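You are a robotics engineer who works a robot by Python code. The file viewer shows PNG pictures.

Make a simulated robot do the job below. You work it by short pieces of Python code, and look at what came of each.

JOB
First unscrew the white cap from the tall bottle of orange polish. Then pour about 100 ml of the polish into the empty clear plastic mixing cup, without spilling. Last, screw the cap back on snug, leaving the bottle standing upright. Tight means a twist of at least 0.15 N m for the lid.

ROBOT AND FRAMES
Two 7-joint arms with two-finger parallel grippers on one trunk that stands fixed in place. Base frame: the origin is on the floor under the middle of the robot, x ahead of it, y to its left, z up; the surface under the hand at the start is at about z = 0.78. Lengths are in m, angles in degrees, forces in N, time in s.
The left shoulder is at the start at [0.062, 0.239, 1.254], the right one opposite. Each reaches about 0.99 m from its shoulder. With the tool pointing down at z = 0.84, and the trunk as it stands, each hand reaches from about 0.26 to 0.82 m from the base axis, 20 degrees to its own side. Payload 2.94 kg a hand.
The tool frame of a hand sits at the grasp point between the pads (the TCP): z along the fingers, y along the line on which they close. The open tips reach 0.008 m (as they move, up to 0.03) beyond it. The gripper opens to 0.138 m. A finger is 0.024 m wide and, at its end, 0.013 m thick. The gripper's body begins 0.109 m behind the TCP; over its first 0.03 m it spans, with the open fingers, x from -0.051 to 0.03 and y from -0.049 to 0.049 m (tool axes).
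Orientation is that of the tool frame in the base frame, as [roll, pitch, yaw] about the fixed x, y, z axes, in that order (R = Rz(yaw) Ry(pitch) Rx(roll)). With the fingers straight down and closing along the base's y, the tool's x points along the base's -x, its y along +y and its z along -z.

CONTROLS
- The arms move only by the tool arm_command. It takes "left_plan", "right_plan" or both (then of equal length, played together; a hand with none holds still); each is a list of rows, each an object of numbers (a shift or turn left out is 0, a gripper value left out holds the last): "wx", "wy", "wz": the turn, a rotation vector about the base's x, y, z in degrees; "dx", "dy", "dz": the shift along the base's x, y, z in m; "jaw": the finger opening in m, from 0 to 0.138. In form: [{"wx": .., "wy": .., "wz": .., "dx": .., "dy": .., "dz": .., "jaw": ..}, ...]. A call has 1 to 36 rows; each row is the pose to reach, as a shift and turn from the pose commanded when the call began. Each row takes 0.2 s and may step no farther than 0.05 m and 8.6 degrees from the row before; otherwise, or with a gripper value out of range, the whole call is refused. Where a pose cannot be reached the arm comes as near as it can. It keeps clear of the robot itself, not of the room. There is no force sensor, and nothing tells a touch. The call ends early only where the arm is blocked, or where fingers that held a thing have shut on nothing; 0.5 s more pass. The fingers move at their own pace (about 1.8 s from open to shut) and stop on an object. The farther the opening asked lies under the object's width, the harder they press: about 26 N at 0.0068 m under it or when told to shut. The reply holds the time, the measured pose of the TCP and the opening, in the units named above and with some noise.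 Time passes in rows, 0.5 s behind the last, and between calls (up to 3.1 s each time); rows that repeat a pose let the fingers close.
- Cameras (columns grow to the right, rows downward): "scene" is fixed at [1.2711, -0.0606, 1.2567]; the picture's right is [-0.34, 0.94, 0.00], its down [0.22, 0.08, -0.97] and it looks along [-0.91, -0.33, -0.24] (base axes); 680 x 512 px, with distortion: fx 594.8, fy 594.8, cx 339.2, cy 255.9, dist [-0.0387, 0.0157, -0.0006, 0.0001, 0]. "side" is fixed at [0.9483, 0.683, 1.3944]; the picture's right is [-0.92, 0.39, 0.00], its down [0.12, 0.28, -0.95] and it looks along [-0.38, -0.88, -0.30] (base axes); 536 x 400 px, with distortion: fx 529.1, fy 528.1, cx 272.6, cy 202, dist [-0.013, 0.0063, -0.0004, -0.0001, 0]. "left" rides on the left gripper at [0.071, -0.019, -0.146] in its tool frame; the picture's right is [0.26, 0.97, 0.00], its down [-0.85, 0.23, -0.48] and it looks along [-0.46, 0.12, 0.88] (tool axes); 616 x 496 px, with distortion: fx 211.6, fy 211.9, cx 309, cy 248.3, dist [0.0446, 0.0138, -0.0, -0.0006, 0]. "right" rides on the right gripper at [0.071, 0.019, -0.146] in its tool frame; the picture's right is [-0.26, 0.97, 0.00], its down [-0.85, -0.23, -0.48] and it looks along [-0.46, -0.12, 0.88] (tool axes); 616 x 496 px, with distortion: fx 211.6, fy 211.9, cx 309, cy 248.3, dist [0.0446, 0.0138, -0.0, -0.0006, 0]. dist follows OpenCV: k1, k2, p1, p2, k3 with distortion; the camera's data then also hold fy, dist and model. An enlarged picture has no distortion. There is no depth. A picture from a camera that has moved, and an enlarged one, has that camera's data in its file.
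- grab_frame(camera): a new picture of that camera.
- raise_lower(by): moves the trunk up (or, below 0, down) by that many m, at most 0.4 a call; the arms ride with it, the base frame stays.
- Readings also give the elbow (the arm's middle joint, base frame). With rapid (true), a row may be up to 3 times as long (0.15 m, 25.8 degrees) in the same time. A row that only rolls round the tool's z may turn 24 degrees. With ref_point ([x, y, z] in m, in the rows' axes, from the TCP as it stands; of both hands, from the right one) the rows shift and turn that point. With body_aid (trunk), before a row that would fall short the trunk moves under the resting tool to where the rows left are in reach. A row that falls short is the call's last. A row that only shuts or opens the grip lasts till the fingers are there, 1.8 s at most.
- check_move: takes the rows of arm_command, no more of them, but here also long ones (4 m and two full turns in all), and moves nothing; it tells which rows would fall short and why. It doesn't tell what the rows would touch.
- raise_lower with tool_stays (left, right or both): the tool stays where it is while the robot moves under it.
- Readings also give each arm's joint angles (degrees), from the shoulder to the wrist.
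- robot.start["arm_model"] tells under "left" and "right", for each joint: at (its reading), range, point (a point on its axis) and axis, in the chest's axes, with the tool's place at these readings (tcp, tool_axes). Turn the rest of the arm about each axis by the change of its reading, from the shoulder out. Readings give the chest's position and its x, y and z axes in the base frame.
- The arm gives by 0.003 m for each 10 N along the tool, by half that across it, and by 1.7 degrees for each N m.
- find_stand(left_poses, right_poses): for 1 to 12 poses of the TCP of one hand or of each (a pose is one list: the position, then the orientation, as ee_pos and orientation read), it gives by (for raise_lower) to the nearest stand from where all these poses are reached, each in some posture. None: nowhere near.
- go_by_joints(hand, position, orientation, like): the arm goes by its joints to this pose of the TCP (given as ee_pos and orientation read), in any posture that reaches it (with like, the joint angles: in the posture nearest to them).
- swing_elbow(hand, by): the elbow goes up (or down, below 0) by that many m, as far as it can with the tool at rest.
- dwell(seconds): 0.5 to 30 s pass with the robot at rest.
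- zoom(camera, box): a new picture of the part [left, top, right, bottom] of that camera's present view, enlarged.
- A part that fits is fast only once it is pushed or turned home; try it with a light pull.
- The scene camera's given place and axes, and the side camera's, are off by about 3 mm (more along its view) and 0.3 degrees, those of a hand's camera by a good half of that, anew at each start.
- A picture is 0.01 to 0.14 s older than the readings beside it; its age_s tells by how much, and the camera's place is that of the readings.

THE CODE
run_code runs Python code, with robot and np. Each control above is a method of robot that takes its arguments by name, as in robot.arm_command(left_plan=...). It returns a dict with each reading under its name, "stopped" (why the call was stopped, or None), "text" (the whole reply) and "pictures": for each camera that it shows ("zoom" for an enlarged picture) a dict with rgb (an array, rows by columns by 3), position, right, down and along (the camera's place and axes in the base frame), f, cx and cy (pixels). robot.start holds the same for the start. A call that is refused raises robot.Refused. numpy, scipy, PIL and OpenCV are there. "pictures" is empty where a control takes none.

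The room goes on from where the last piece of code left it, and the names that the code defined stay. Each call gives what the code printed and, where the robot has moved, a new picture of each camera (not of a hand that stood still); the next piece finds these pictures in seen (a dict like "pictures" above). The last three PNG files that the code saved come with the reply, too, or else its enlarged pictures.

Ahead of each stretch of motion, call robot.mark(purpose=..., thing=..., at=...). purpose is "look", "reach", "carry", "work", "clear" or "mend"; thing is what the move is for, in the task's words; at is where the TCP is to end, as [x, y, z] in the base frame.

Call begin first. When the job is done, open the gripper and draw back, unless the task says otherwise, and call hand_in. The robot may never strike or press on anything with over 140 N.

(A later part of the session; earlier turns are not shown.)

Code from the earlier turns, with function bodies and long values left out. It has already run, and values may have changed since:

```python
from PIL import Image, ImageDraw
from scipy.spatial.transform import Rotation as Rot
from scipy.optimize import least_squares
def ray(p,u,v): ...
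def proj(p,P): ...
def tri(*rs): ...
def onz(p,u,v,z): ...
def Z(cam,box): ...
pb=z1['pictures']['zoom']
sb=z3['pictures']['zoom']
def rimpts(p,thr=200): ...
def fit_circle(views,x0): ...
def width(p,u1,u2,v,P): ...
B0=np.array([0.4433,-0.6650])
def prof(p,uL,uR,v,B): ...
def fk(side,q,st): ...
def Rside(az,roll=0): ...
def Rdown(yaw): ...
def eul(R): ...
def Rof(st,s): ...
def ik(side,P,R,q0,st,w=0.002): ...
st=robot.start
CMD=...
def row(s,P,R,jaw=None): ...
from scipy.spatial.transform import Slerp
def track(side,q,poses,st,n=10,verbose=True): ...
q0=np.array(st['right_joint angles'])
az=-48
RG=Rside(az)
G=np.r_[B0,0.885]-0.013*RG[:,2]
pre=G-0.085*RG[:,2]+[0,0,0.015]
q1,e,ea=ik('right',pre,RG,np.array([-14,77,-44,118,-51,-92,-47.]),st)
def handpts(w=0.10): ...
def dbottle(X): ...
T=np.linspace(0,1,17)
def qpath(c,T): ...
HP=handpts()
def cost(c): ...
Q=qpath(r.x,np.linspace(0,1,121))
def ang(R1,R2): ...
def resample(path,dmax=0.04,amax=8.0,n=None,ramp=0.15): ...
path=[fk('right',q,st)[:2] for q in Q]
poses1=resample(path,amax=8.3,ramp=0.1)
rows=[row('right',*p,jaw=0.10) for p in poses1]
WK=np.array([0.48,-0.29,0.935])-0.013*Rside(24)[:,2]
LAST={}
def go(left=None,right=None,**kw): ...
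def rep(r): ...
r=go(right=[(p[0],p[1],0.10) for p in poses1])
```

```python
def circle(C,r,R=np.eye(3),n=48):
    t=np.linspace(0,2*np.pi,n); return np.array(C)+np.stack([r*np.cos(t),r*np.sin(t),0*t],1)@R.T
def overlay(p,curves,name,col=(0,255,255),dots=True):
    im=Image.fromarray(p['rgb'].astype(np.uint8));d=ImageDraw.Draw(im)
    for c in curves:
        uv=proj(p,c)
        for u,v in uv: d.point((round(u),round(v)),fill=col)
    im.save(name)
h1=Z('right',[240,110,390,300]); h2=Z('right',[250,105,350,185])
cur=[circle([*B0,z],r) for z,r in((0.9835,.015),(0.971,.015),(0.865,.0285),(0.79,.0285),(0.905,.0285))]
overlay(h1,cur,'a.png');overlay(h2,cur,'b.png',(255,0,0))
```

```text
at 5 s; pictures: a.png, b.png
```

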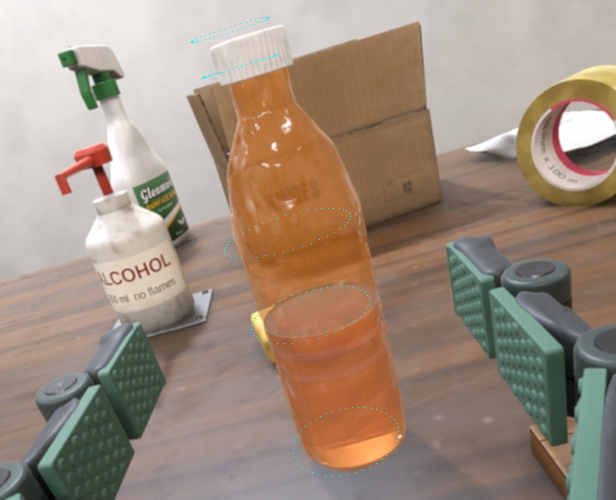

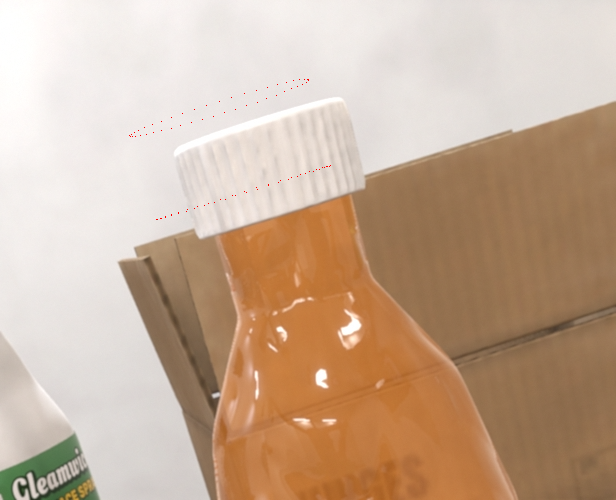

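```python
def toolcam(p,st,s):
    R=Rof(st,s);P=np.array(st[s+'_ee_pos']);q=dict(p)
    q['position']=R.T@(np.array(p['position'])-P)
    for k in('right','down','along'): q[k]=R.T@np.array(p[k])
    return q
f1=Z('right',[200,228,290,322]); f2=Z('right',[345,195,445,285])
t1=toolcam(f1,LAST,'right');print({k:v for k,v in t1.items() if k!='rgb'})
```

```text
{'position': array([ 0.069,  0.018, -0.145]), 'right': array([-0.262,  0.965, -0.002]), 'down': array([-0.849, -0.232, -0.475]), 'along': array([-0.459, -0.123,  0.88 ]), 'f': 1133.3, 'cx': 646.4, 'cy': 108.3, 'age_s': 0.043}
at 5 s; pictures: 030_zoom.png, 031_zoom.png
```

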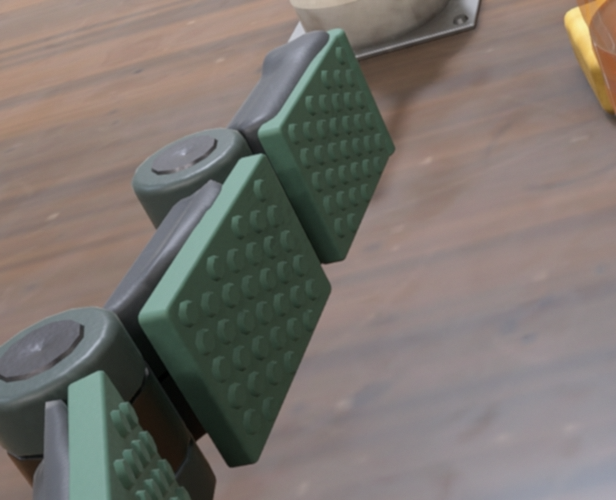

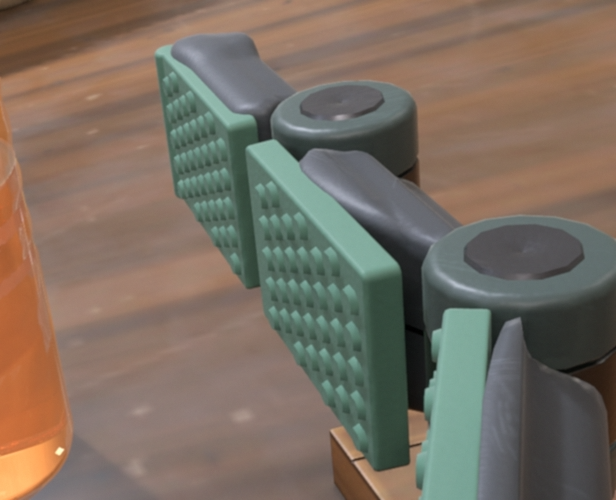

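```python
t2=toolcam(f2,LAST,'right');print(t1['position']*1000,t2['position']*1000)
# pad corners: (side, xsign, zindex, pixel)
obs=[(t1,-1,1,0,(343,28)),(t1,-1,-1,0,(396,152)),(t1,-1,1,1,(275,132)),(t1,-1,-1,1,(343,260)),(t1,-1,1,2,(264,153)),(t1,-1,-1,2,(332,288)),(t1,-1,1,3,(162,315)),(t1,-1,-1,3,(255,464)),
(t2,1,1,0,(154,50)),(t2,1,-1,0,(175,194)),(t2,1,1,1,(227,124)),(t2,1,-1,1,(245,288)),(t2,1,1,2,(247,148)),(t2,1,-1,2,(264,312)),(t2,1,1,3,(364,276)),(t2,1,-1,3,(375,471))]
def adj(p,x):
    q=dict(p);q['position']=p['position']+x[:3];R=Rot.from_rotvec(x[3:6]).as_matrix()
    for k in('right','down','along'): q[k]=R@p[k]
    return q
def f(x):
    o=[(proj(adj(p,x),[sx*x[6],s*x[7],x[8+zi]])[0]-uv)/2 for p,s,sx,zi,uv in obs]
    return np.r_[np.concatenate(o),x[:3]/0.002,x[3:6]/0.003,(x[7]-0.0505)/0.001]
r=least_squares(f,[0,0,0,0,0,0,.012,.0505,.024,-.009,-.015,-.048]);print(r.x*1000,np.abs(r.fun).max())
XR=r.x[:6].copy()
th=adj(toolcam(h2,LAST,'right'),XR)
def tobase(o,d,st,s): return np.array(st[s+'_ee_pos'])+Rof(st,s)@o,Rof(st,s)@d
rh=tobase(*ray(th,259,125),LAST,'right')
print(tri(ray(pb,314.5,47.5),ray(sb,263,50.5),rh))
th1=adj(toolcam(h1,LAST,'right'),XR)
print(tri(ray(pb,329.5,282),ray(sb,267,221),tobase(*ray(th1,323.5,311),LAST,'right')))
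np.set_printoptions(precision=4)
```

```text
[  69.15    18.373 -145.069] [  69.15    18.373 -145.069]
[  0.623  -1.087  -0.     -1.848  12.486  -1.614  11.317  50.378  23.926  -9.768 -16.482 -50.076] 4.161883240801839
(array([ 0.44 , -0.669,  0.983]), [0.00041808421079368426, 0.0008984239301460685, 0.0005155386991666736])
(array([ 0.44 , -0.67 ,  0.865]), [0.0009371798581254254, 0.0012632688391439886, 0.0021416065758922726])
at 5 s; pictures: none, as the robot has not moved
```

```python
B0=np.array([0.4402,-0.6688])
CMD['right'][0]=CMD['right'][0]+[-0.0015,0,0]
G=np.r_[B0,0.885]-0.013*RG[:,2]
robot.mark(purpose='reach',thing='tall bottle of orange polish',at=G.tolist())
ps=resample([tuple(CMD['right']),(G-0.04*RG[:,2]+[0,0,0.002],RG),(G,RG)],n=6,ramp=0.3)
r=go(right=[(p[0],p[1],j) for p,j in zip(ps,[.1,.1,.095,.085,.078,.072])]+[(G,RG,0.046),(G,RG,0.046)])
```

```text
t 7.5 stopped None chest [0.0209, -0.0008, 1.2241]
  left [0.6393, -0.0914, 1.2994] [179.9, -0.1, -179.9] w 0.1383 err mm [-0.3  0.   0. ] deg [-0.   0.1  0. ] q [121.4, 8.8, -56.9, 31.7, 94.5, -115.2, 53.4]
  right [0.4336, -0.6595, 0.8856] [-149.9, -89.8, -78.0] w 0.0559 err mm [ 2.1 -0.4  0.6] deg [0.2  0.04 0.1 ] q [11.9, 83.3, -73.8, 105.9, -36.3, -92.9, -32.6]
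at 8 s; pictures: scene, right, side
```

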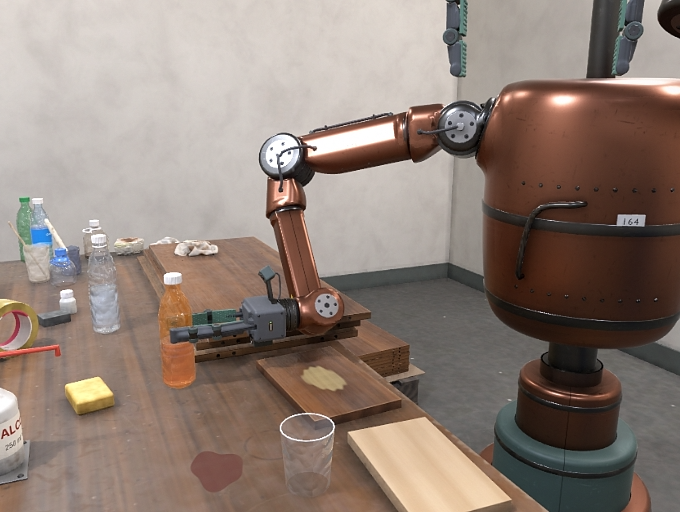

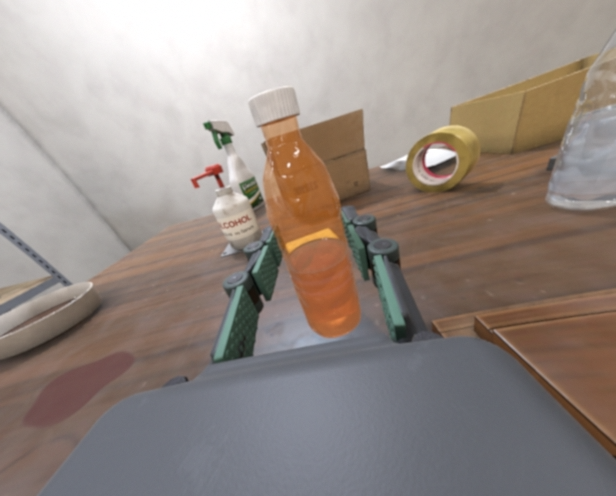

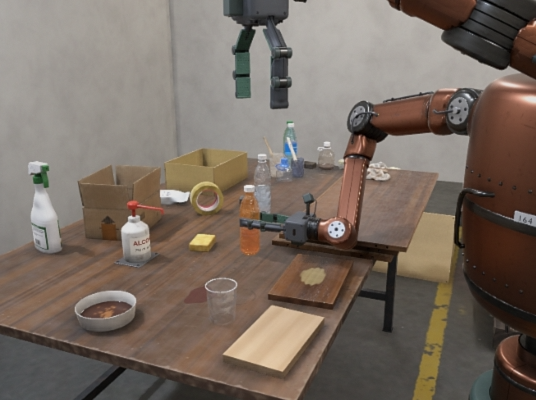

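```python
CMD['right'][0]=CMD['right'][0]+[0.0015,0,0]
GRASP=(CMD['right'][0].copy(),CMD['right'][1].copy()); ST_GRASP=dict(LAST)
np.set_printoptions(precision=4,suppress=True,linewidth=200)
a=Z('scene',[120,262,240,402]); b=Z('side',[205,175,295,265]); hg=Z('right',[222,75,334,165])
```

```text
at 8 s; pictures: 034_zoom.png, 035_zoom.png, 036_zoom.png
```

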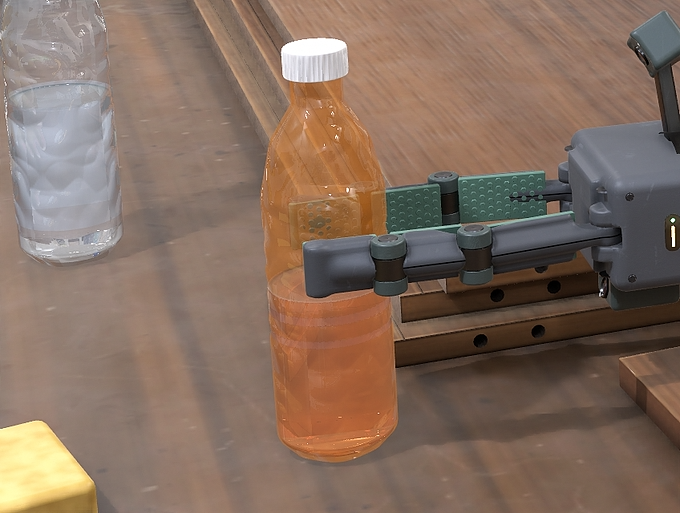

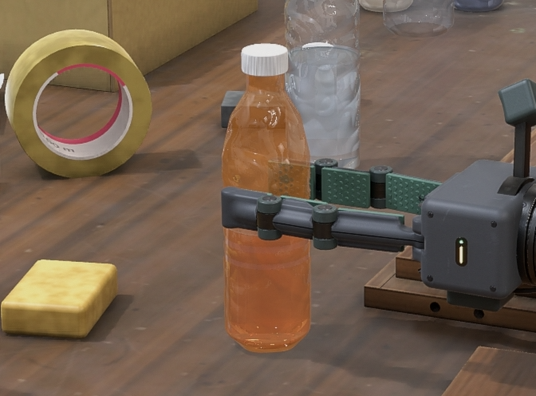

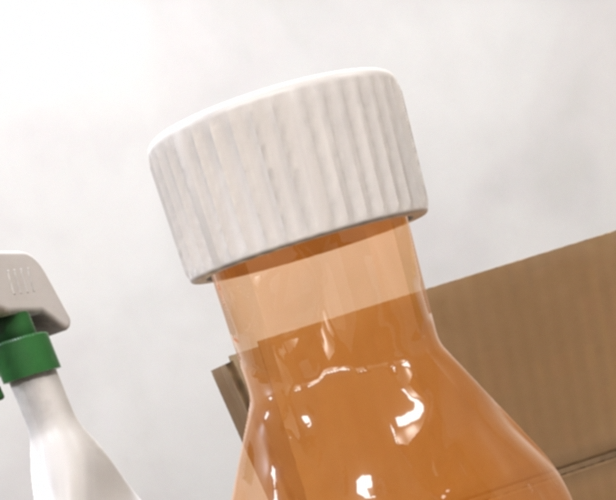

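```python
def rowsof(s,pl):
    out=[];prev=np.zeros(3)
    for p in pl:
        r=row(s,*p); w=np.array([r['wx'],r['wy'],r['wz']]); n=np.linalg.norm(w)
        if n>1e-6:
            w=min([w+k*360*w/n for k in(-1,0,1)],key=lambda x:np.linalg.norm(x-prev))
        r['wx'],r['wy'],r['wz']=map(float,w);prev=w;out.append(r)
    return out
def chk(left=None,right=None):
    a={s+'_plan':rowsof(s,pl) for s,pl in(('left',left),('right',right)) if pl}
    return robot.check_move(**a)['text']
def go(left=None,right=None,quiet=False,**kw):
    a={s+'_plan':rowsof(s,pl) for s,pl in(('left',left),('right',right)) if pl}
    r=robot.arm_command(**a,**kw)
    for s,pl in(('left',left),('right',right)):
        if pl:
            if r['stopped']: CMD[s]=[np.array(r[s+'_ee_pos']),Rof(r,s)]
            else: CMD[s]=[np.array(pl[-1][0],float),pl[-1][1]]
    LAST.clear();LAST.update(r)
    if not quiet or r['stopped']: rep(r); print({k:v for k,v in r.items() if 'allow' in k or 'short' in k})
    return r
from scipy.special import comb
def bez(pts,t):
    n=len(pts)-1; return sum(comb(n,i)*t**i*(1-t)**(n-i)*np.array(p,float) for i,p in enumerate(pts))
def sm(t): t=np.clip(t,0,1); return t*t*(3-2*t)
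AZ=24; RW=Rside(AZ); BW=np.array([0.475,-0.295]); WK=np.r_[BW,0.935]-0.012*RW[:,2]
g=CMD['right'][0]
pathR=[(bez([g,g+[0,0,0.07],g+[0.02,0.05,0.055],WK+[0.01,-0.1,0],WK],t),Rside(az+(AZ-az)*sm((t-0.15)/0.85))) for t in np.linspace(0,1,60)]
l0=CMD['left'][0]; LW=np.r_[BW,0.935+0.0975+0.075]
for YAW0 in(-50,-60,-70,-80,-90):
    pathL=[(bez([l0,LW+[0.02,0.03,0.12],LW],t),Rdown(180.1+(YAW0-180.1)*t)) for t in np.linspace(0,1,60)]
    pl=resample(pathL,n=34,ramp=0.06); pr=resample(pathR,n=24,ramp=0.25); pr+= [pr[-1]]*10
    print(YAW0,chk(left=pl+[(LW-[0,0,0.06],pl[-1][1])],right=pr+[pr[-1]]))
for p in pr[:24:2]: print(p[0])
```

```text
-50 every row is in reach
-60 every row is in reach
-70 every row is in reach
-80 every row is in reach
-90 left hand would fall short: row 33, 34, 35 (row 33: joint 7 at its end (1 is at the shoulder); short by 0.004 m and 4.0 degrees; another posture of the arm reaches the last pose; with body_aid the robot looks for a place from which the rows are in reach)
[ 0.433  -0.6591  0.8893]
[ 0.4342 -0.6553  0.9093]
[ 0.4403 -0.63    0.9306]
[ 0.4462 -0.5981  0.9367]
[ 0.451  -0.5661  0.9385]
[ 0.4553 -0.5321  0.9388]
[ 0.4591 -0.4952  0.9383]
[ 0.4626 -0.454   0.9375]
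[ 0.4652 -0.4076  0.9364]
[ 0.4664 -0.3607  0.9355]
[ 0.4657 -0.3246  0.9351]
[ 0.4644 -0.3042  0.935 ]
at 8 s; pictures: scene, side
```

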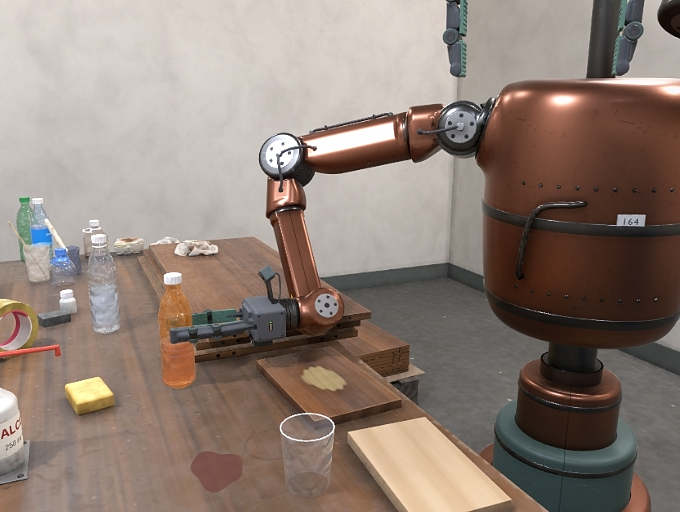

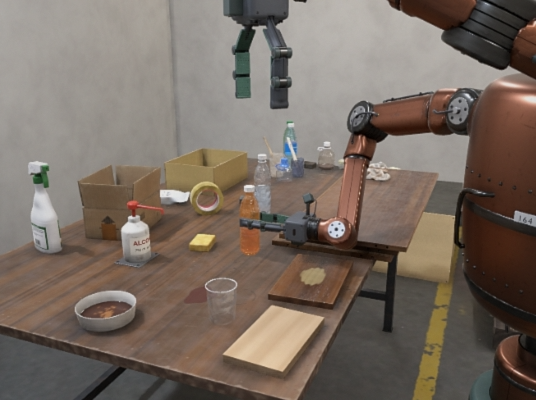

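```python
YAW0=-66
LW=np.r_[BW,0.935+0.0975+0.048]
pathL=[(bez([l0,LW+[0.015,0.02,0.15],LW],t),Rdown(180.1+(YAW0-180.1)*t)) for t in np.linspace(0,1,60)]
pl=resample(pathL,n=32,ramp=0.07); pr=resample(pathR,n=25,ramp=0.3); pr+= [pr[-1]]*7
pl=[(p[0],p[1],0.055) for p in pl]
print(chk(left=pl,right=pr))
robot.mark(purpose='carry',thing='tall bottle of orange polish, to where the left hand reaches its white cap',at=WK.tolist())
r=go(left=pl,right=pr)
```

```text
every row is in reach
t 15.0 stopped None chest [0.021, -0.0009, 1.2243]
  left [0.4749, -0.295, 1.0805] [-179.7, -0.3, -66.0] w 0.0549 err mm [-0.1  0.   0. ] deg [-0.15 -0.4   0.  ] q [106.5, -4.6, -62.3, 65.4, 91.4, -98.3, -154.5]
  right [0.4621, -0.2989, 0.9355] [-136.9, -89.9, -19.1] w 0.0559 err mm [-1.9  1.   0.5] deg [ 0.03  0.09 -0.  ] q [21.1, 87.1, -76.9, 117.1, -92.7, -55.4, -23.8]
{"left joints allow a turn about the tool's z of": [10.0, -330.0], "right joints allow a turn about the tool's z of": [190.0, -140.0]}
at 15 s; pictures: scene, right, left, side
```

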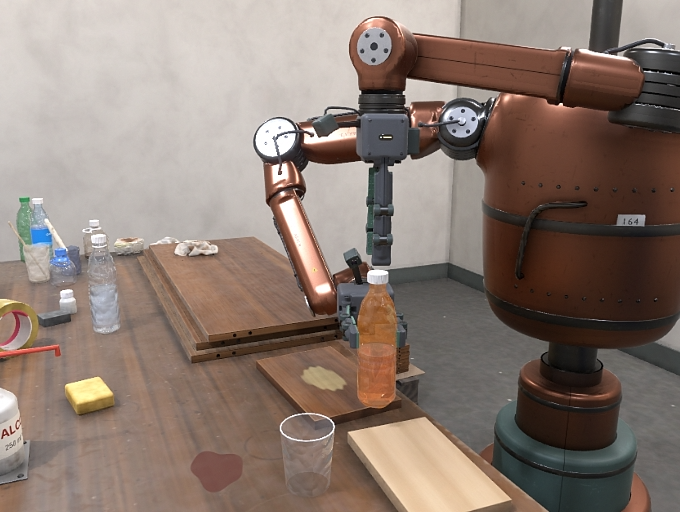

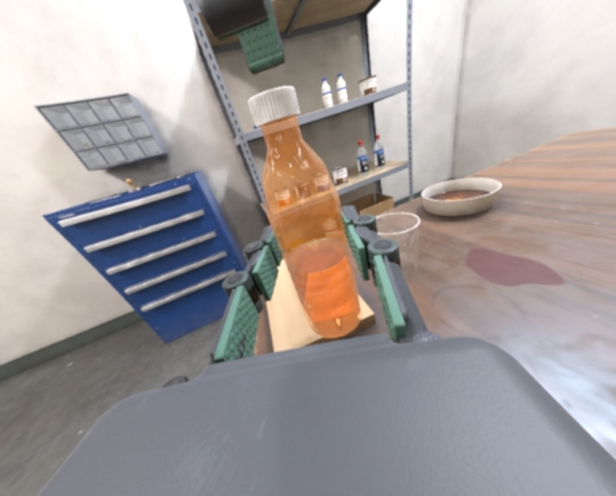

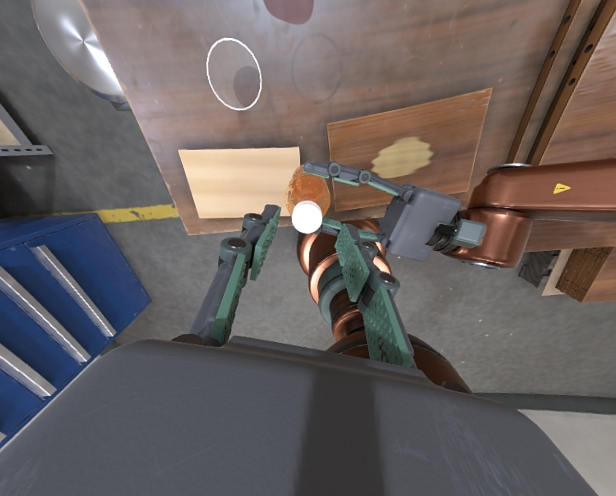

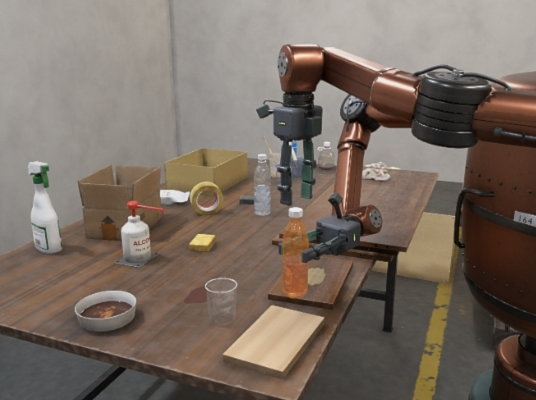

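```python
gf=robot.grab_frame(camera='left');print(gf['text'])
s1=Z('scene',[322,215,436,301]); s2=Z('side',[250,165,340,232]); s3=Z('left',[255,185,365,275])
print({k:v for k,v in s3.items() if k!='rgb'})
```

```text
taken
{'position': array([ 0.5209, -0.3528,  1.2268]), 'right': array([-0.7755, -0.6313, -0.0035]), 'down': array([-0.5578,  0.6828,  0.472 ]), 'along': array([-0.2955,  0.368 , -0.8817]), 'f': 1182.1, 'cx': 302.2, 'cy': 351.6, 'age_s': 0.053}
at 15 s; pictures: 047_zoom.png, 048_zoom.png, 049_zoom.png
```

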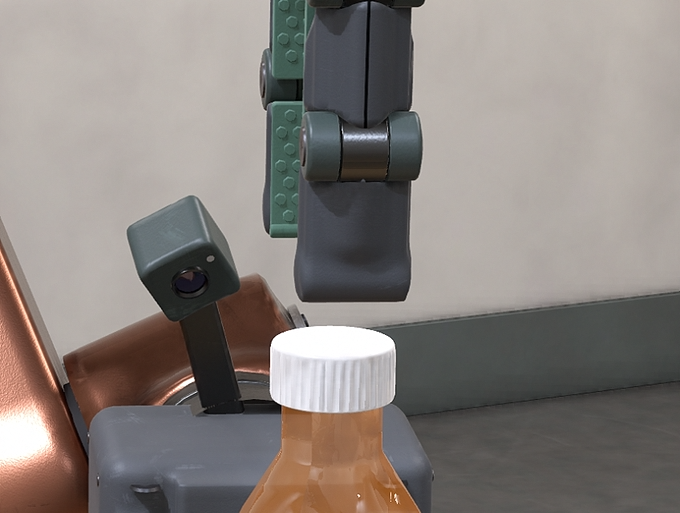

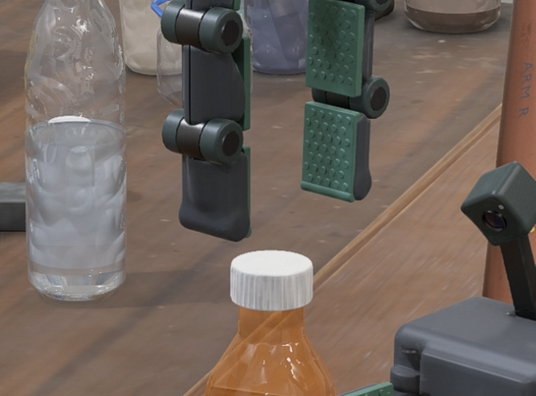

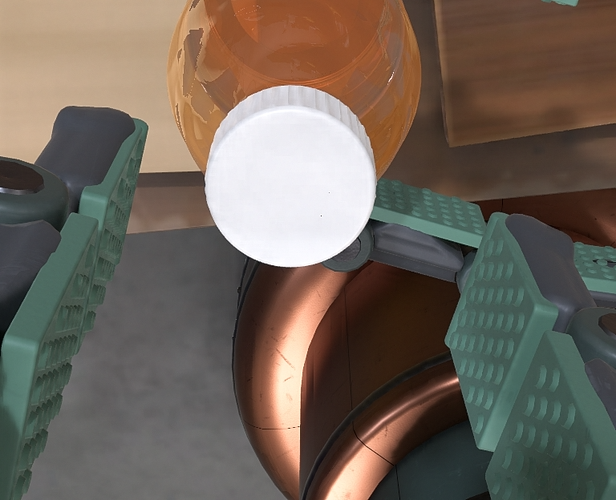

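```python
tl=toolcam(s3,LAST,'left');print(tl['position'])
obs=[(tl,-1,1,0,(148,121)),(tl,-1,1,1,(108,195)),(tl,-1,1,2,(98,219)),(tl,-1,1,3,(38,345)),(tl,1,1,0,(494,212)),(tl,1,-1,0,(444,341)),(tl,1,1,1,(533,302)),(tl,1,-1,1,(477,447)),(tl,1,1,2,(548,331)),(tl,1,-1,2,(485,476))]
ZP=np.array([0,-0.0337,-0.0404,-0.074])
def f(x):
    o=[(proj(adj(p,x),[sx*0.0113,s*0.028,x[6]+ZP[zi]])[0]-uv)/2 for p,s,sx,zi,uv in obs]
    return np.r_[np.concatenate(o),x[:3]/0.002,x[3:6]/0.003,(x[6]-0.0298)/0.0007]
r=least_squares(f,[0,0,0,0,0,0,.03]);print(r.x*1000,r.fun.round(1))
XL=r.x[:6].copy(); tla=adj(tl,XL)
ts=toolcam(s1,LAST,'left');td=toolcam(s2,LAST,'left')
for nm,p in(('scene',ts),('side',td)):
    print(nm,proj(p,[[sx*0.0113,s*0.028,0.0298+z] for s in(-1,1) for z in ZP[:2] for sx in(1,-1)]).round(1).tolist())
print('cap tool',tri(ray(ts,333.5,343),ray(td,272,263),ray(tla,289.5,186)))
print('cap base',tri(ray(s1,333.5,343),ray(s2,272,263)),tri(ray(s1,333.5,343),ray(s2,272,263),ray(s3,289.5,186)))
```

```text
[ 0.0723 -0.0193 -0.1458]
[-4.5508  1.4416  3.5766  6.8104  7.8201 -2.4474 29.3619] [-3.3 -2.  -0.3  1.1  0.5 -0.9  2.4  2.4  1.4 -0.6  3.  -2.4  0.3  1.8 -0.5  0.5 -2.6 -1.  -1.4 -0.4 -2.3  0.7  1.8  2.3  2.6 -0.8 -0.6]
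scene [[282.6, 294.7], [378.9, 293.5], [285.0, 153.1], [382.2, 152.1], [255.5, 239.8], [345.9, 238.7], [257.6, 106.4], [348.7, 105.6]]
side [[195.0, 224.6], [242.3, 238.0], [196.2, 134.8], [244.0, 147.2], [294.7, 191.7], [341.7, 204.3], [296.8, 104.7], [344.3, 116.3]]
cap tool (array([-0.0026, -0.002 ,  0.0484]), [0.0019220399678647844, 0.0011628629714637996, 0.002397445381832564])
cap base (array([ 0.4762, -0.2901,  1.0329]), [0.0007225979203547068, 0.000722597920354805]) (array([ 0.476 , -0.2926,  1.0318]), [0.0024883120445563654, 0.0013838612897038513, 0.0032021899079212705])
at 15 s; pictures: none, as the robot has not moved
```

```python
ct=tri(ray(ts,333.5-17.5,343+3),ray(td,272-8,263+3.3));print(ct)
def f(x):
    o=[(proj(adj(p,x),[sx*x[7],s*x[8],x[6]+ZP[zi]])[0]-uv)/2 for p,s,sx,zi,uv in obs]
    return np.r_[np.concatenate(o),x[:3]/0.002,x[3:6]/0.003,(x[6]-0.0298)/0.0007,(x[7]-.012)/.0005,(x[8]-.0285)/.001]
r=least_squares(f,[0,0,0,0,0,0,.03,.012,.0285]);print(r.x*1000,r.fun.round(1))
tla=adj(tl,r.x[:6]); print(onz(tla,289.5,186,ct[0][2]),onz(tl,289.5,186,ct[0][2]))
s4=Z('right',[180,0,340,140]); s5=Z('scene',[290,262,470,416]); s6=Z('side',[235,200,365,305])
```

```text
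(array([-0.0002, -0.0026,  0.0491]), [6.2963675588174925e-06, 6.2963675587865885e-06])
[-2.0281  0.9042  0.8238  5.1242  3.2515 -0.4988 29.6991 11.7855 28.763 ] [-4.1 -1.7 -0.7  1.2  0.2 -0.9  3.1  1.   2.  -0.4  3.2 -1.   0.6  1.5 -0.7  1.2 -2.5 -1.5 -1.6  0.1 -1.   0.5  0.4  1.7  1.1 -0.2 -0.1 -0.4  0.3]
[ 0.0002 -0.0025  0.0491] [ 0.0012 -0.0023  0.0491]
at 15 s; pictures: 050_zoom.png, 051_zoom.png, 052_zoom.png
```

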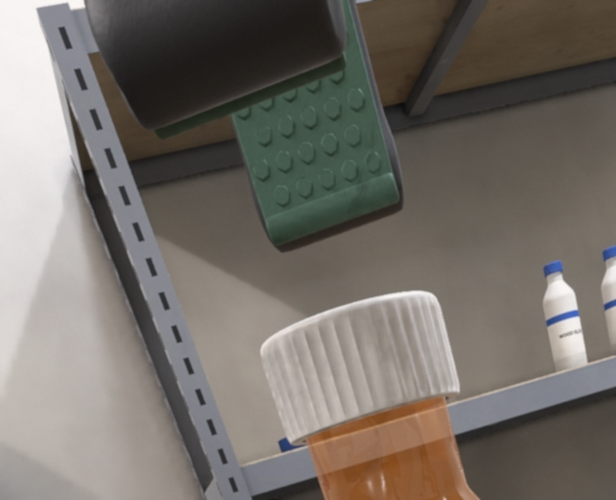

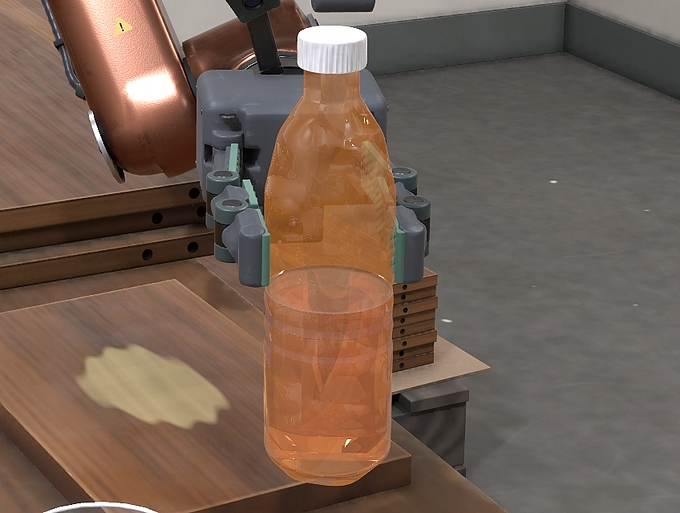

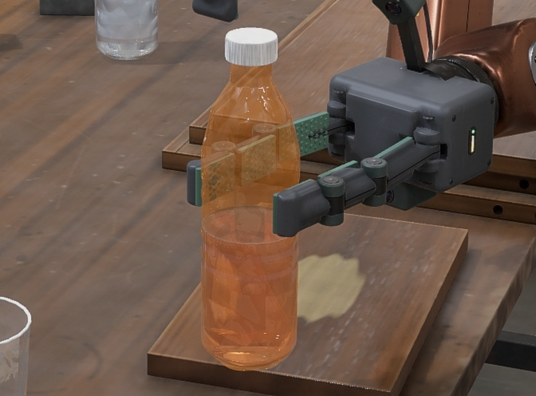

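```python
capP=np.array(LAST['left_ee_pos'])+Rof(LAST,'left')@np.array([0,-0.0025,0.0491]);print(capP)
LG=capP+[0,0,0.0152]
robot.mark(purpose='reach',thing='white cap',at=LG.tolist())
R0=Rdown(YAW0)
ps=resample([tuple(CMD['left']),(LG+[0,0,0.012],R0),(LG,R0)],n=4,ramp=0.3)
r=go(left=[(p[0],p[1],j) for p,j in zip(ps,[.055,.05,.046,.042])]+[(LG,R0,0.021),(LG,R0,0.021)])
s1=Z('scene',[322,235,436,321]); s2=Z('side',[250,175,340,242]); s3=Z('left',[255,195,365,285])
```

```text
[ 0.4775 -0.2941  1.0314]
t 17.1 stopped None chest [0.0209, -0.001, 1.2243]
  left [0.4775, -0.2923, 1.0471] [-179.9, -0.1, -66.0] w 0.0295 err mm [-0.   1.8  0.5] deg [-0.05 -0.13  0.  ] q [103.2, -5.0, -64.4, 66.5, 89.5, -96.4, -154.4]
  right [0.4626, -0.2987, 0.9355] [-165.3, -89.7, 9.3] w 0.0559 err mm [-1.4  1.2  0.5] deg [-0.05  0.3  -0.  ] q [21.1, 87.2, -76.8, 117.3, -92.5, -55.2, -23.9]
{"left joints allow a turn about the tool's z of": [10.0, -330.0]}
at 17 s; pictures: scene, right, left, side, 054_zoom.png, 055_zoom.png, 056_zoom.png
```

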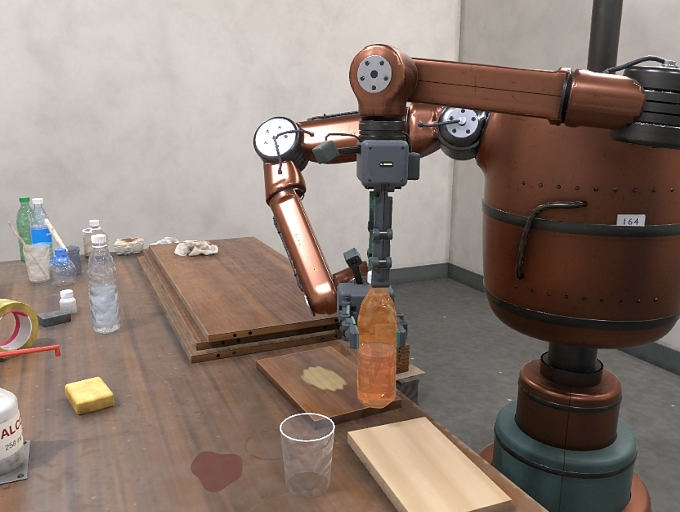

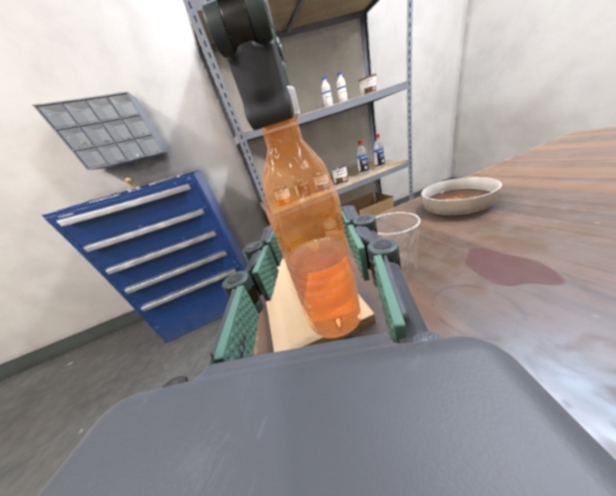

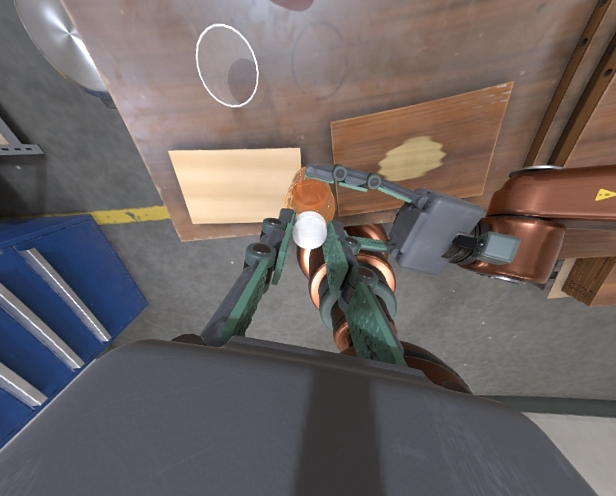

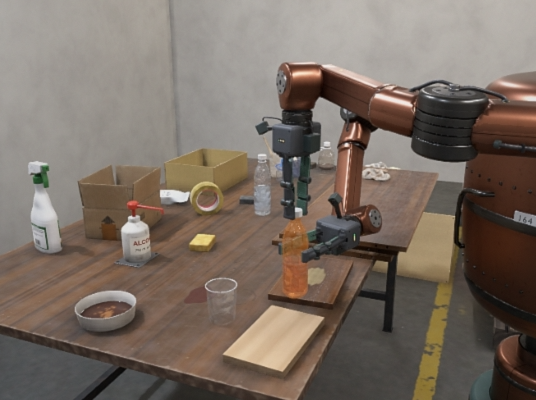

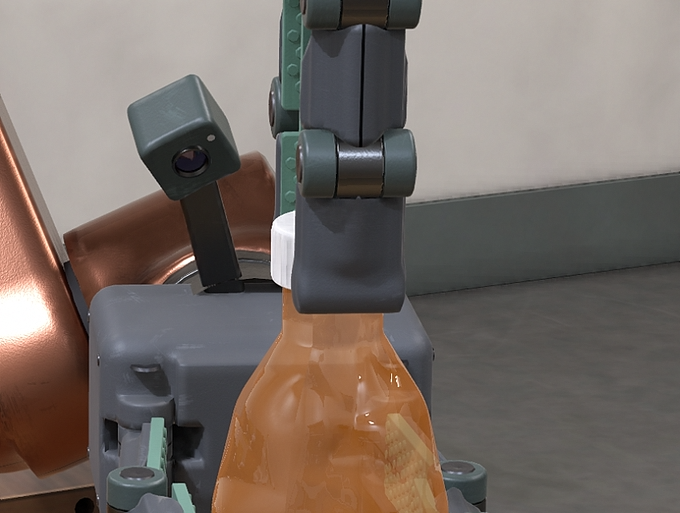

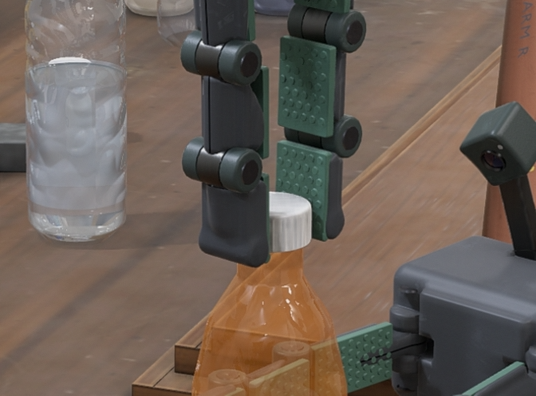

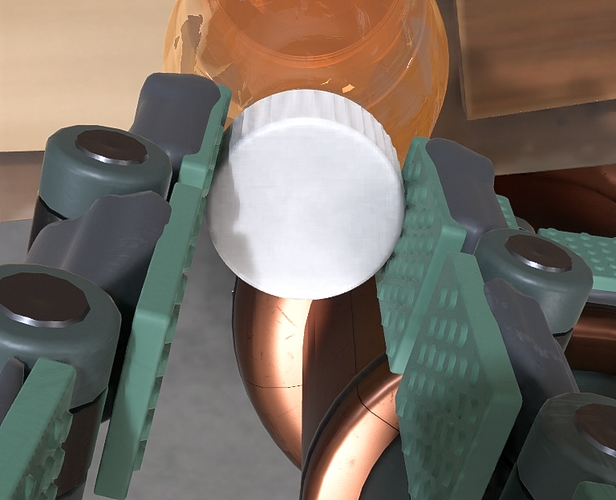

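```python
tl=adj(toolcam(s3,LAST,'left'),np.array([-2.0,0.9,0.8,5.1,3.25,-0.5])/1000);print(onz(tl,306,208.5,0.0157))
CAP_IN_HAND0=s3; ST_CAP=dict(LAST)
def turnrows(y0,y1,P0,P1,step=15,jaw=None):
    tot=abs(y1-y0); st_=[]
    head=[x for x in(4,8,12) if x<step]; tail=[x for x in (10,5) if x<step]
    n=max(1,int(np.ceil((tot-sum(head)-sum(tail))/step)))
    s=np.cumsum(head+[step]*n+tail); s=s/s[-1]
    return [(P0+(P1-P0)*t,Rdown(y0+(y1-y0)*t),jaw) for t in s]
YAW1=YAW0+318
robot.mark(purpose='work',thing='unscrew the white cap',at=(LG+[0,0,0.003]).tolist())
try:
    r=go(left=turnrows(YAW0,YAW1,LG,LG+[0,0,0.003]))
except robot.Refused as e:
    print('refused',e)
s1=Z('scene',[322,235,436,321]); s4=Z('right',[222,75,334,165]); s3=Z('left',[255,195,365,285])
```

```text
[0.0005 0.0004 0.0157]
t 22.4 stopped None chest [0.0223, -0.001, 1.2243]
  left [0.4781, -0.293, 1.0514] [179.9, -0.1, -107.9] w 0.0295 err mm [0.6 1.1 1.8] deg [-0.06  0.13  0.1 ] q [105.9, -4.0, -66.8, 66.2, 93.4, -94.4, 163.5]
  right [0.4621, -0.2989, 0.9356] [-160.1, -89.9, 4.3] w 0.0559 err mm [-1.9  1.   0.6] deg [-0.01  0.1   0.2 ] q [21.1, 87.3, -76.8, 117.4, -92.6, -55.4, -23.8]
{"left joints allow a turn about the tool's z of": [330.0, -10.0]}
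at 22 s; pictures: scene, right, left, side, 059_zoom.png, 060_zoom.png, 061_zoom.png
```

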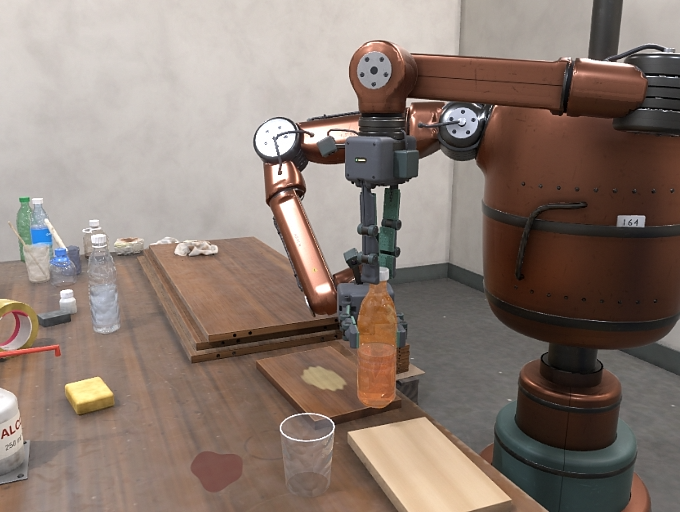

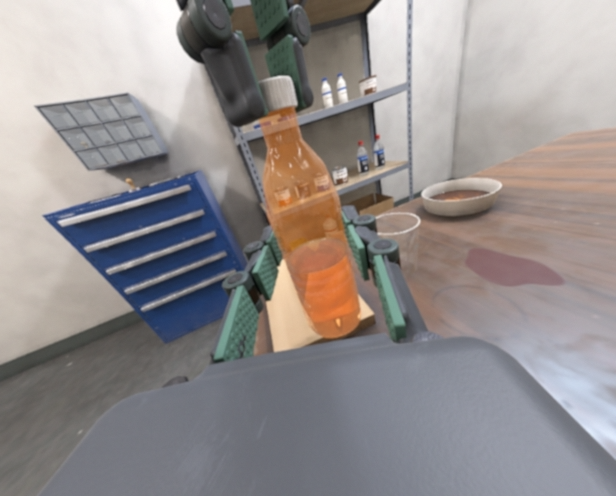

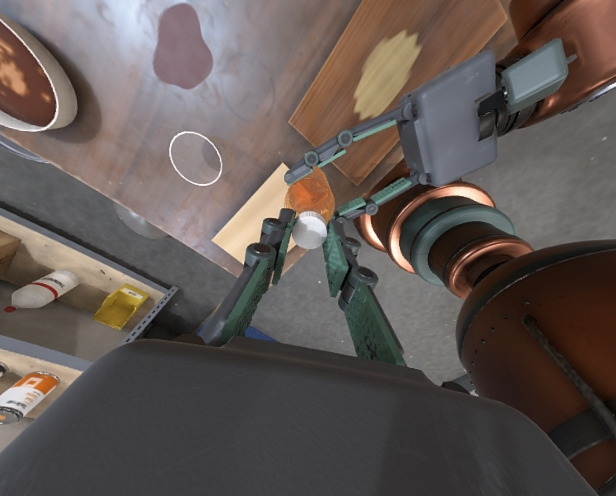

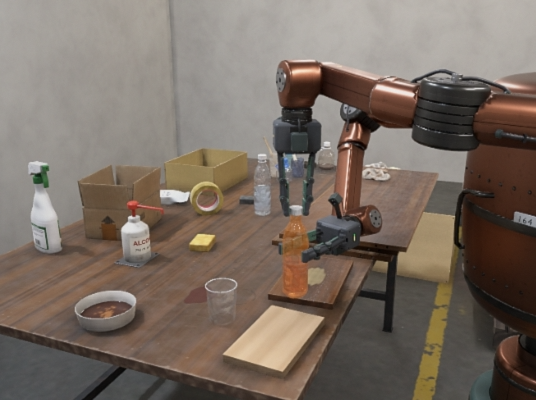

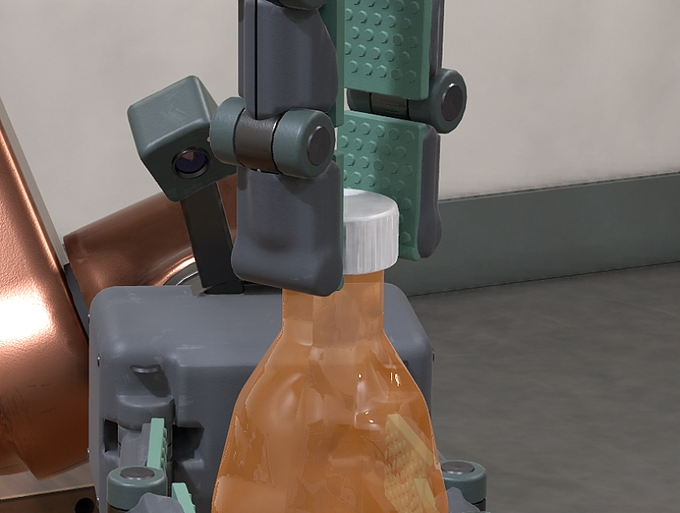

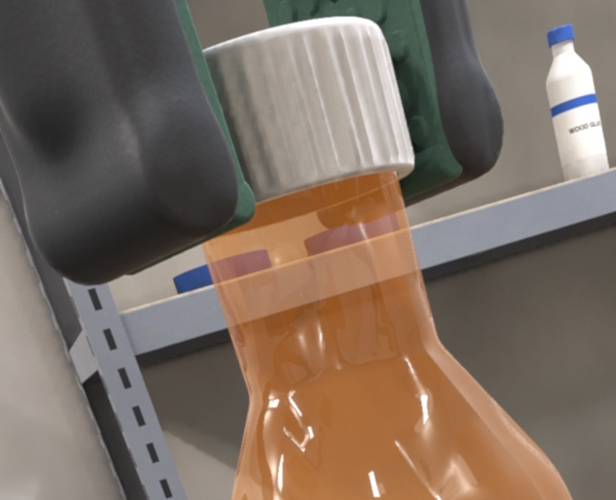

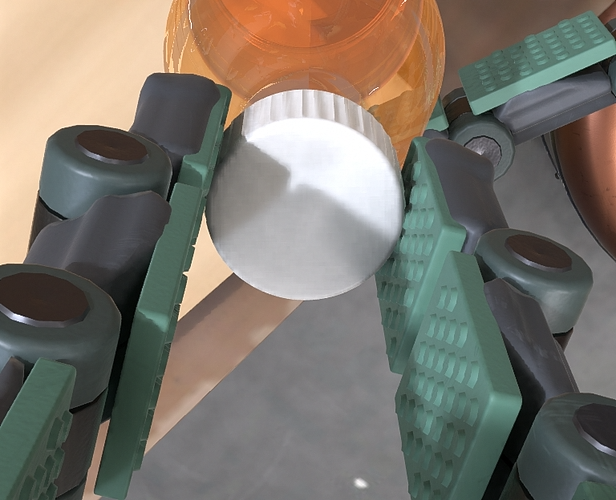

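```python
ST_OFF=dict(LAST); PIC_OFF=dict(s1=s1,s4=s4,s3=s3,s2=Z('side',[250,175,340,242]))
R1=Rdown(YAW1)
robot.mark(purpose='work',thing='lift the white cap off the bottle',at=(LG+[0,0,0.05]).tolist())
r=go(left=[(LG+[0,0,0.005],R1),(LG+[0,0,0.007],R1)])
s1=Z('scene',[322,235,436,321]); s4=Z('right',[222,65,334,155])
```

```text
t 23.4 stopped None chest [0.0223, -0.001, 1.2243]
  left [0.4769, -0.2937, 1.0552] [179.9, 0.0, -108.0] w 0.0295 err mm [-0.6  0.4  1.6] deg [0.03 0.1  0.  ] q [106.3, -4.1, -66.5, 65.7, 93.6, -94.8, 163.2]
  right [0.4621, -0.299, 0.9355] [-133.8, -89.9, -22.2] w 0.0559 err mm [-1.9  0.9  0.5] deg [ 0.04  0.09 -0.  ] q [21.1, 87.3, -76.8, 117.4, -92.6, -55.4, -23.8]
{"left joints allow a turn about the tool's z of": [330.0, -10.0]}
at 23 s; pictures: scene, right, left, side, 063_zoom.png, 065_zoom.png, 066_zoom.png
```

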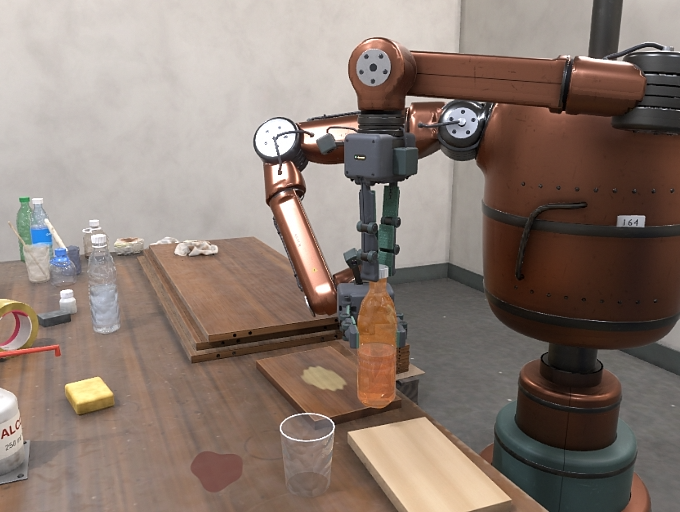

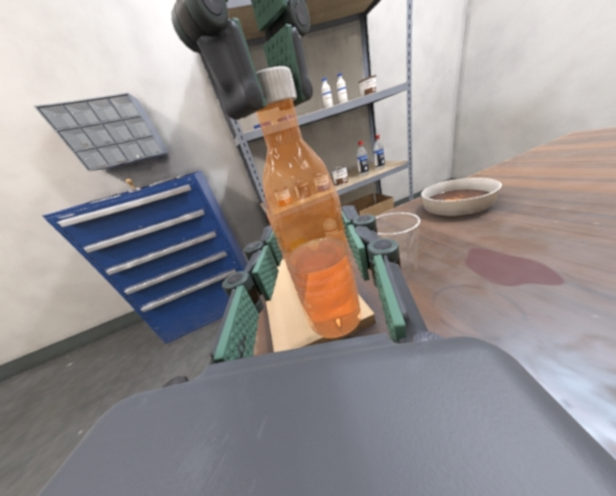

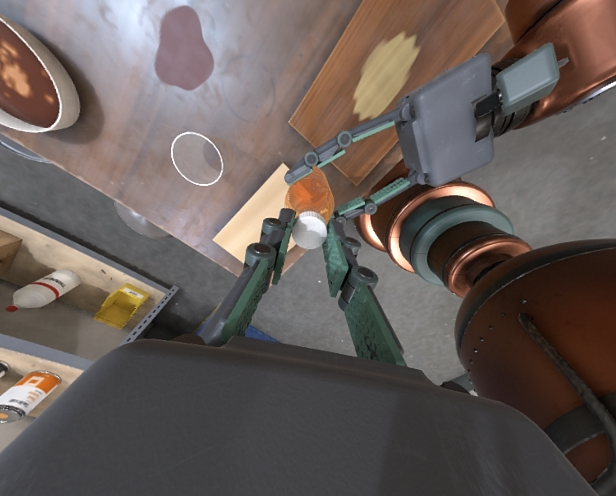

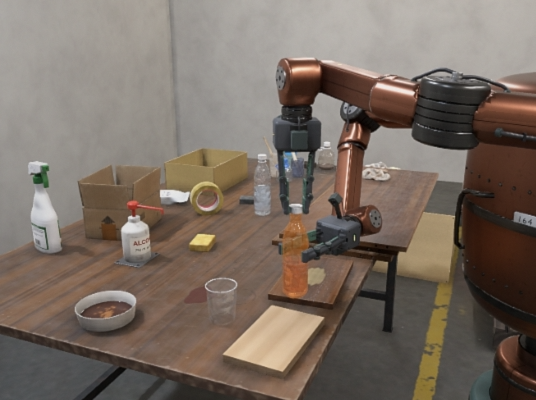

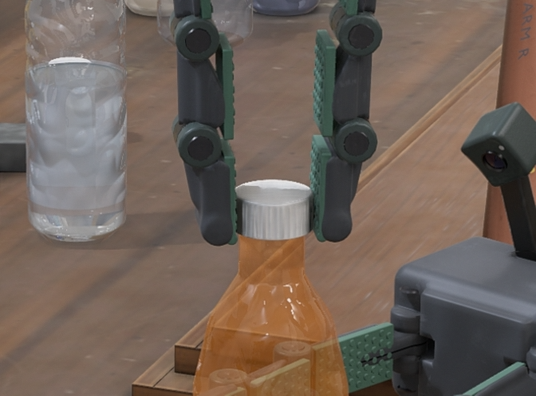

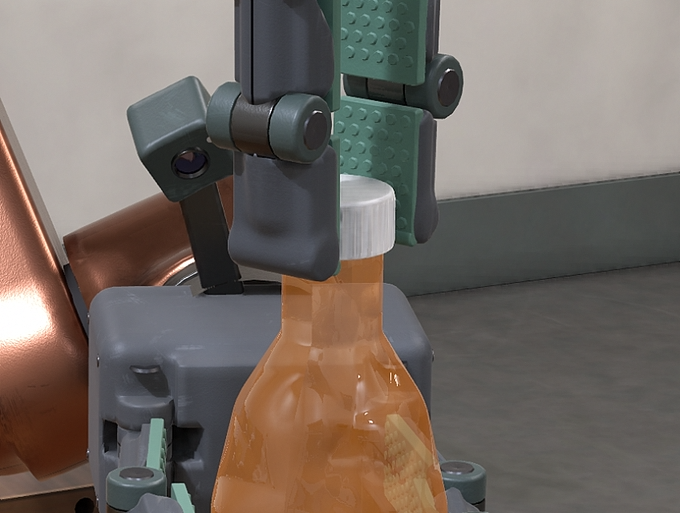

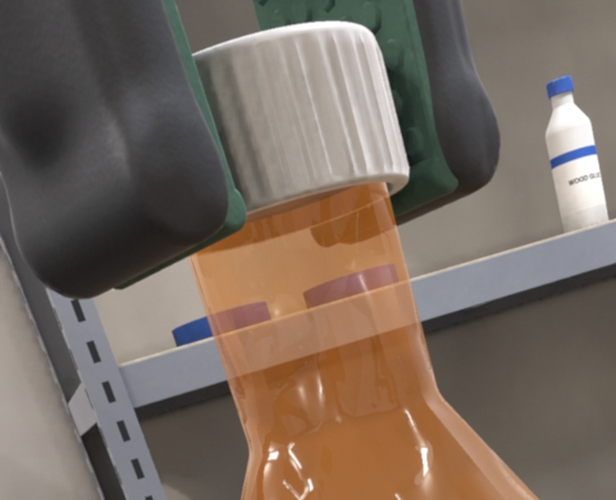

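```python
r=go(left=[(LG+[0,0,z],R1) for z in(0.014,0.028,0.045,0.055)])
m1=Z('scene',[322,250,436,336]); m2=Z('side',[250,190,340,257]); m3=Z('right',[222,75,334,165])
```

```text
t 24.7 stopped None chest [0.0223, -0.0009, 1.2243]
  left [0.4783, -0.2931, 1.1027] [179.9, 0.0, -108.0] w 0.0295 err mm [0.8 1.  1.1] deg [0.03 0.1  0.  ] q [110.2, -3.7, -62.8, 63.1, 95.5, -98.4, 162.1]
  right [0.4621, -0.2989, 0.9354] [-131.6, -89.9, -24.3] w 0.0559 err mm [-1.9  1.   0.4] deg [0.04 0.09 0.1 ] q [21.1, 87.3, -76.8, 117.4, -92.6, -55.4, -23.8]
{"left joints allow a turn about the tool's z of": [330.0, -10.0]}
at 25 s; pictures: scene, left, side, 069_zoom.png, 070_zoom.png, 071_zoom.png
```

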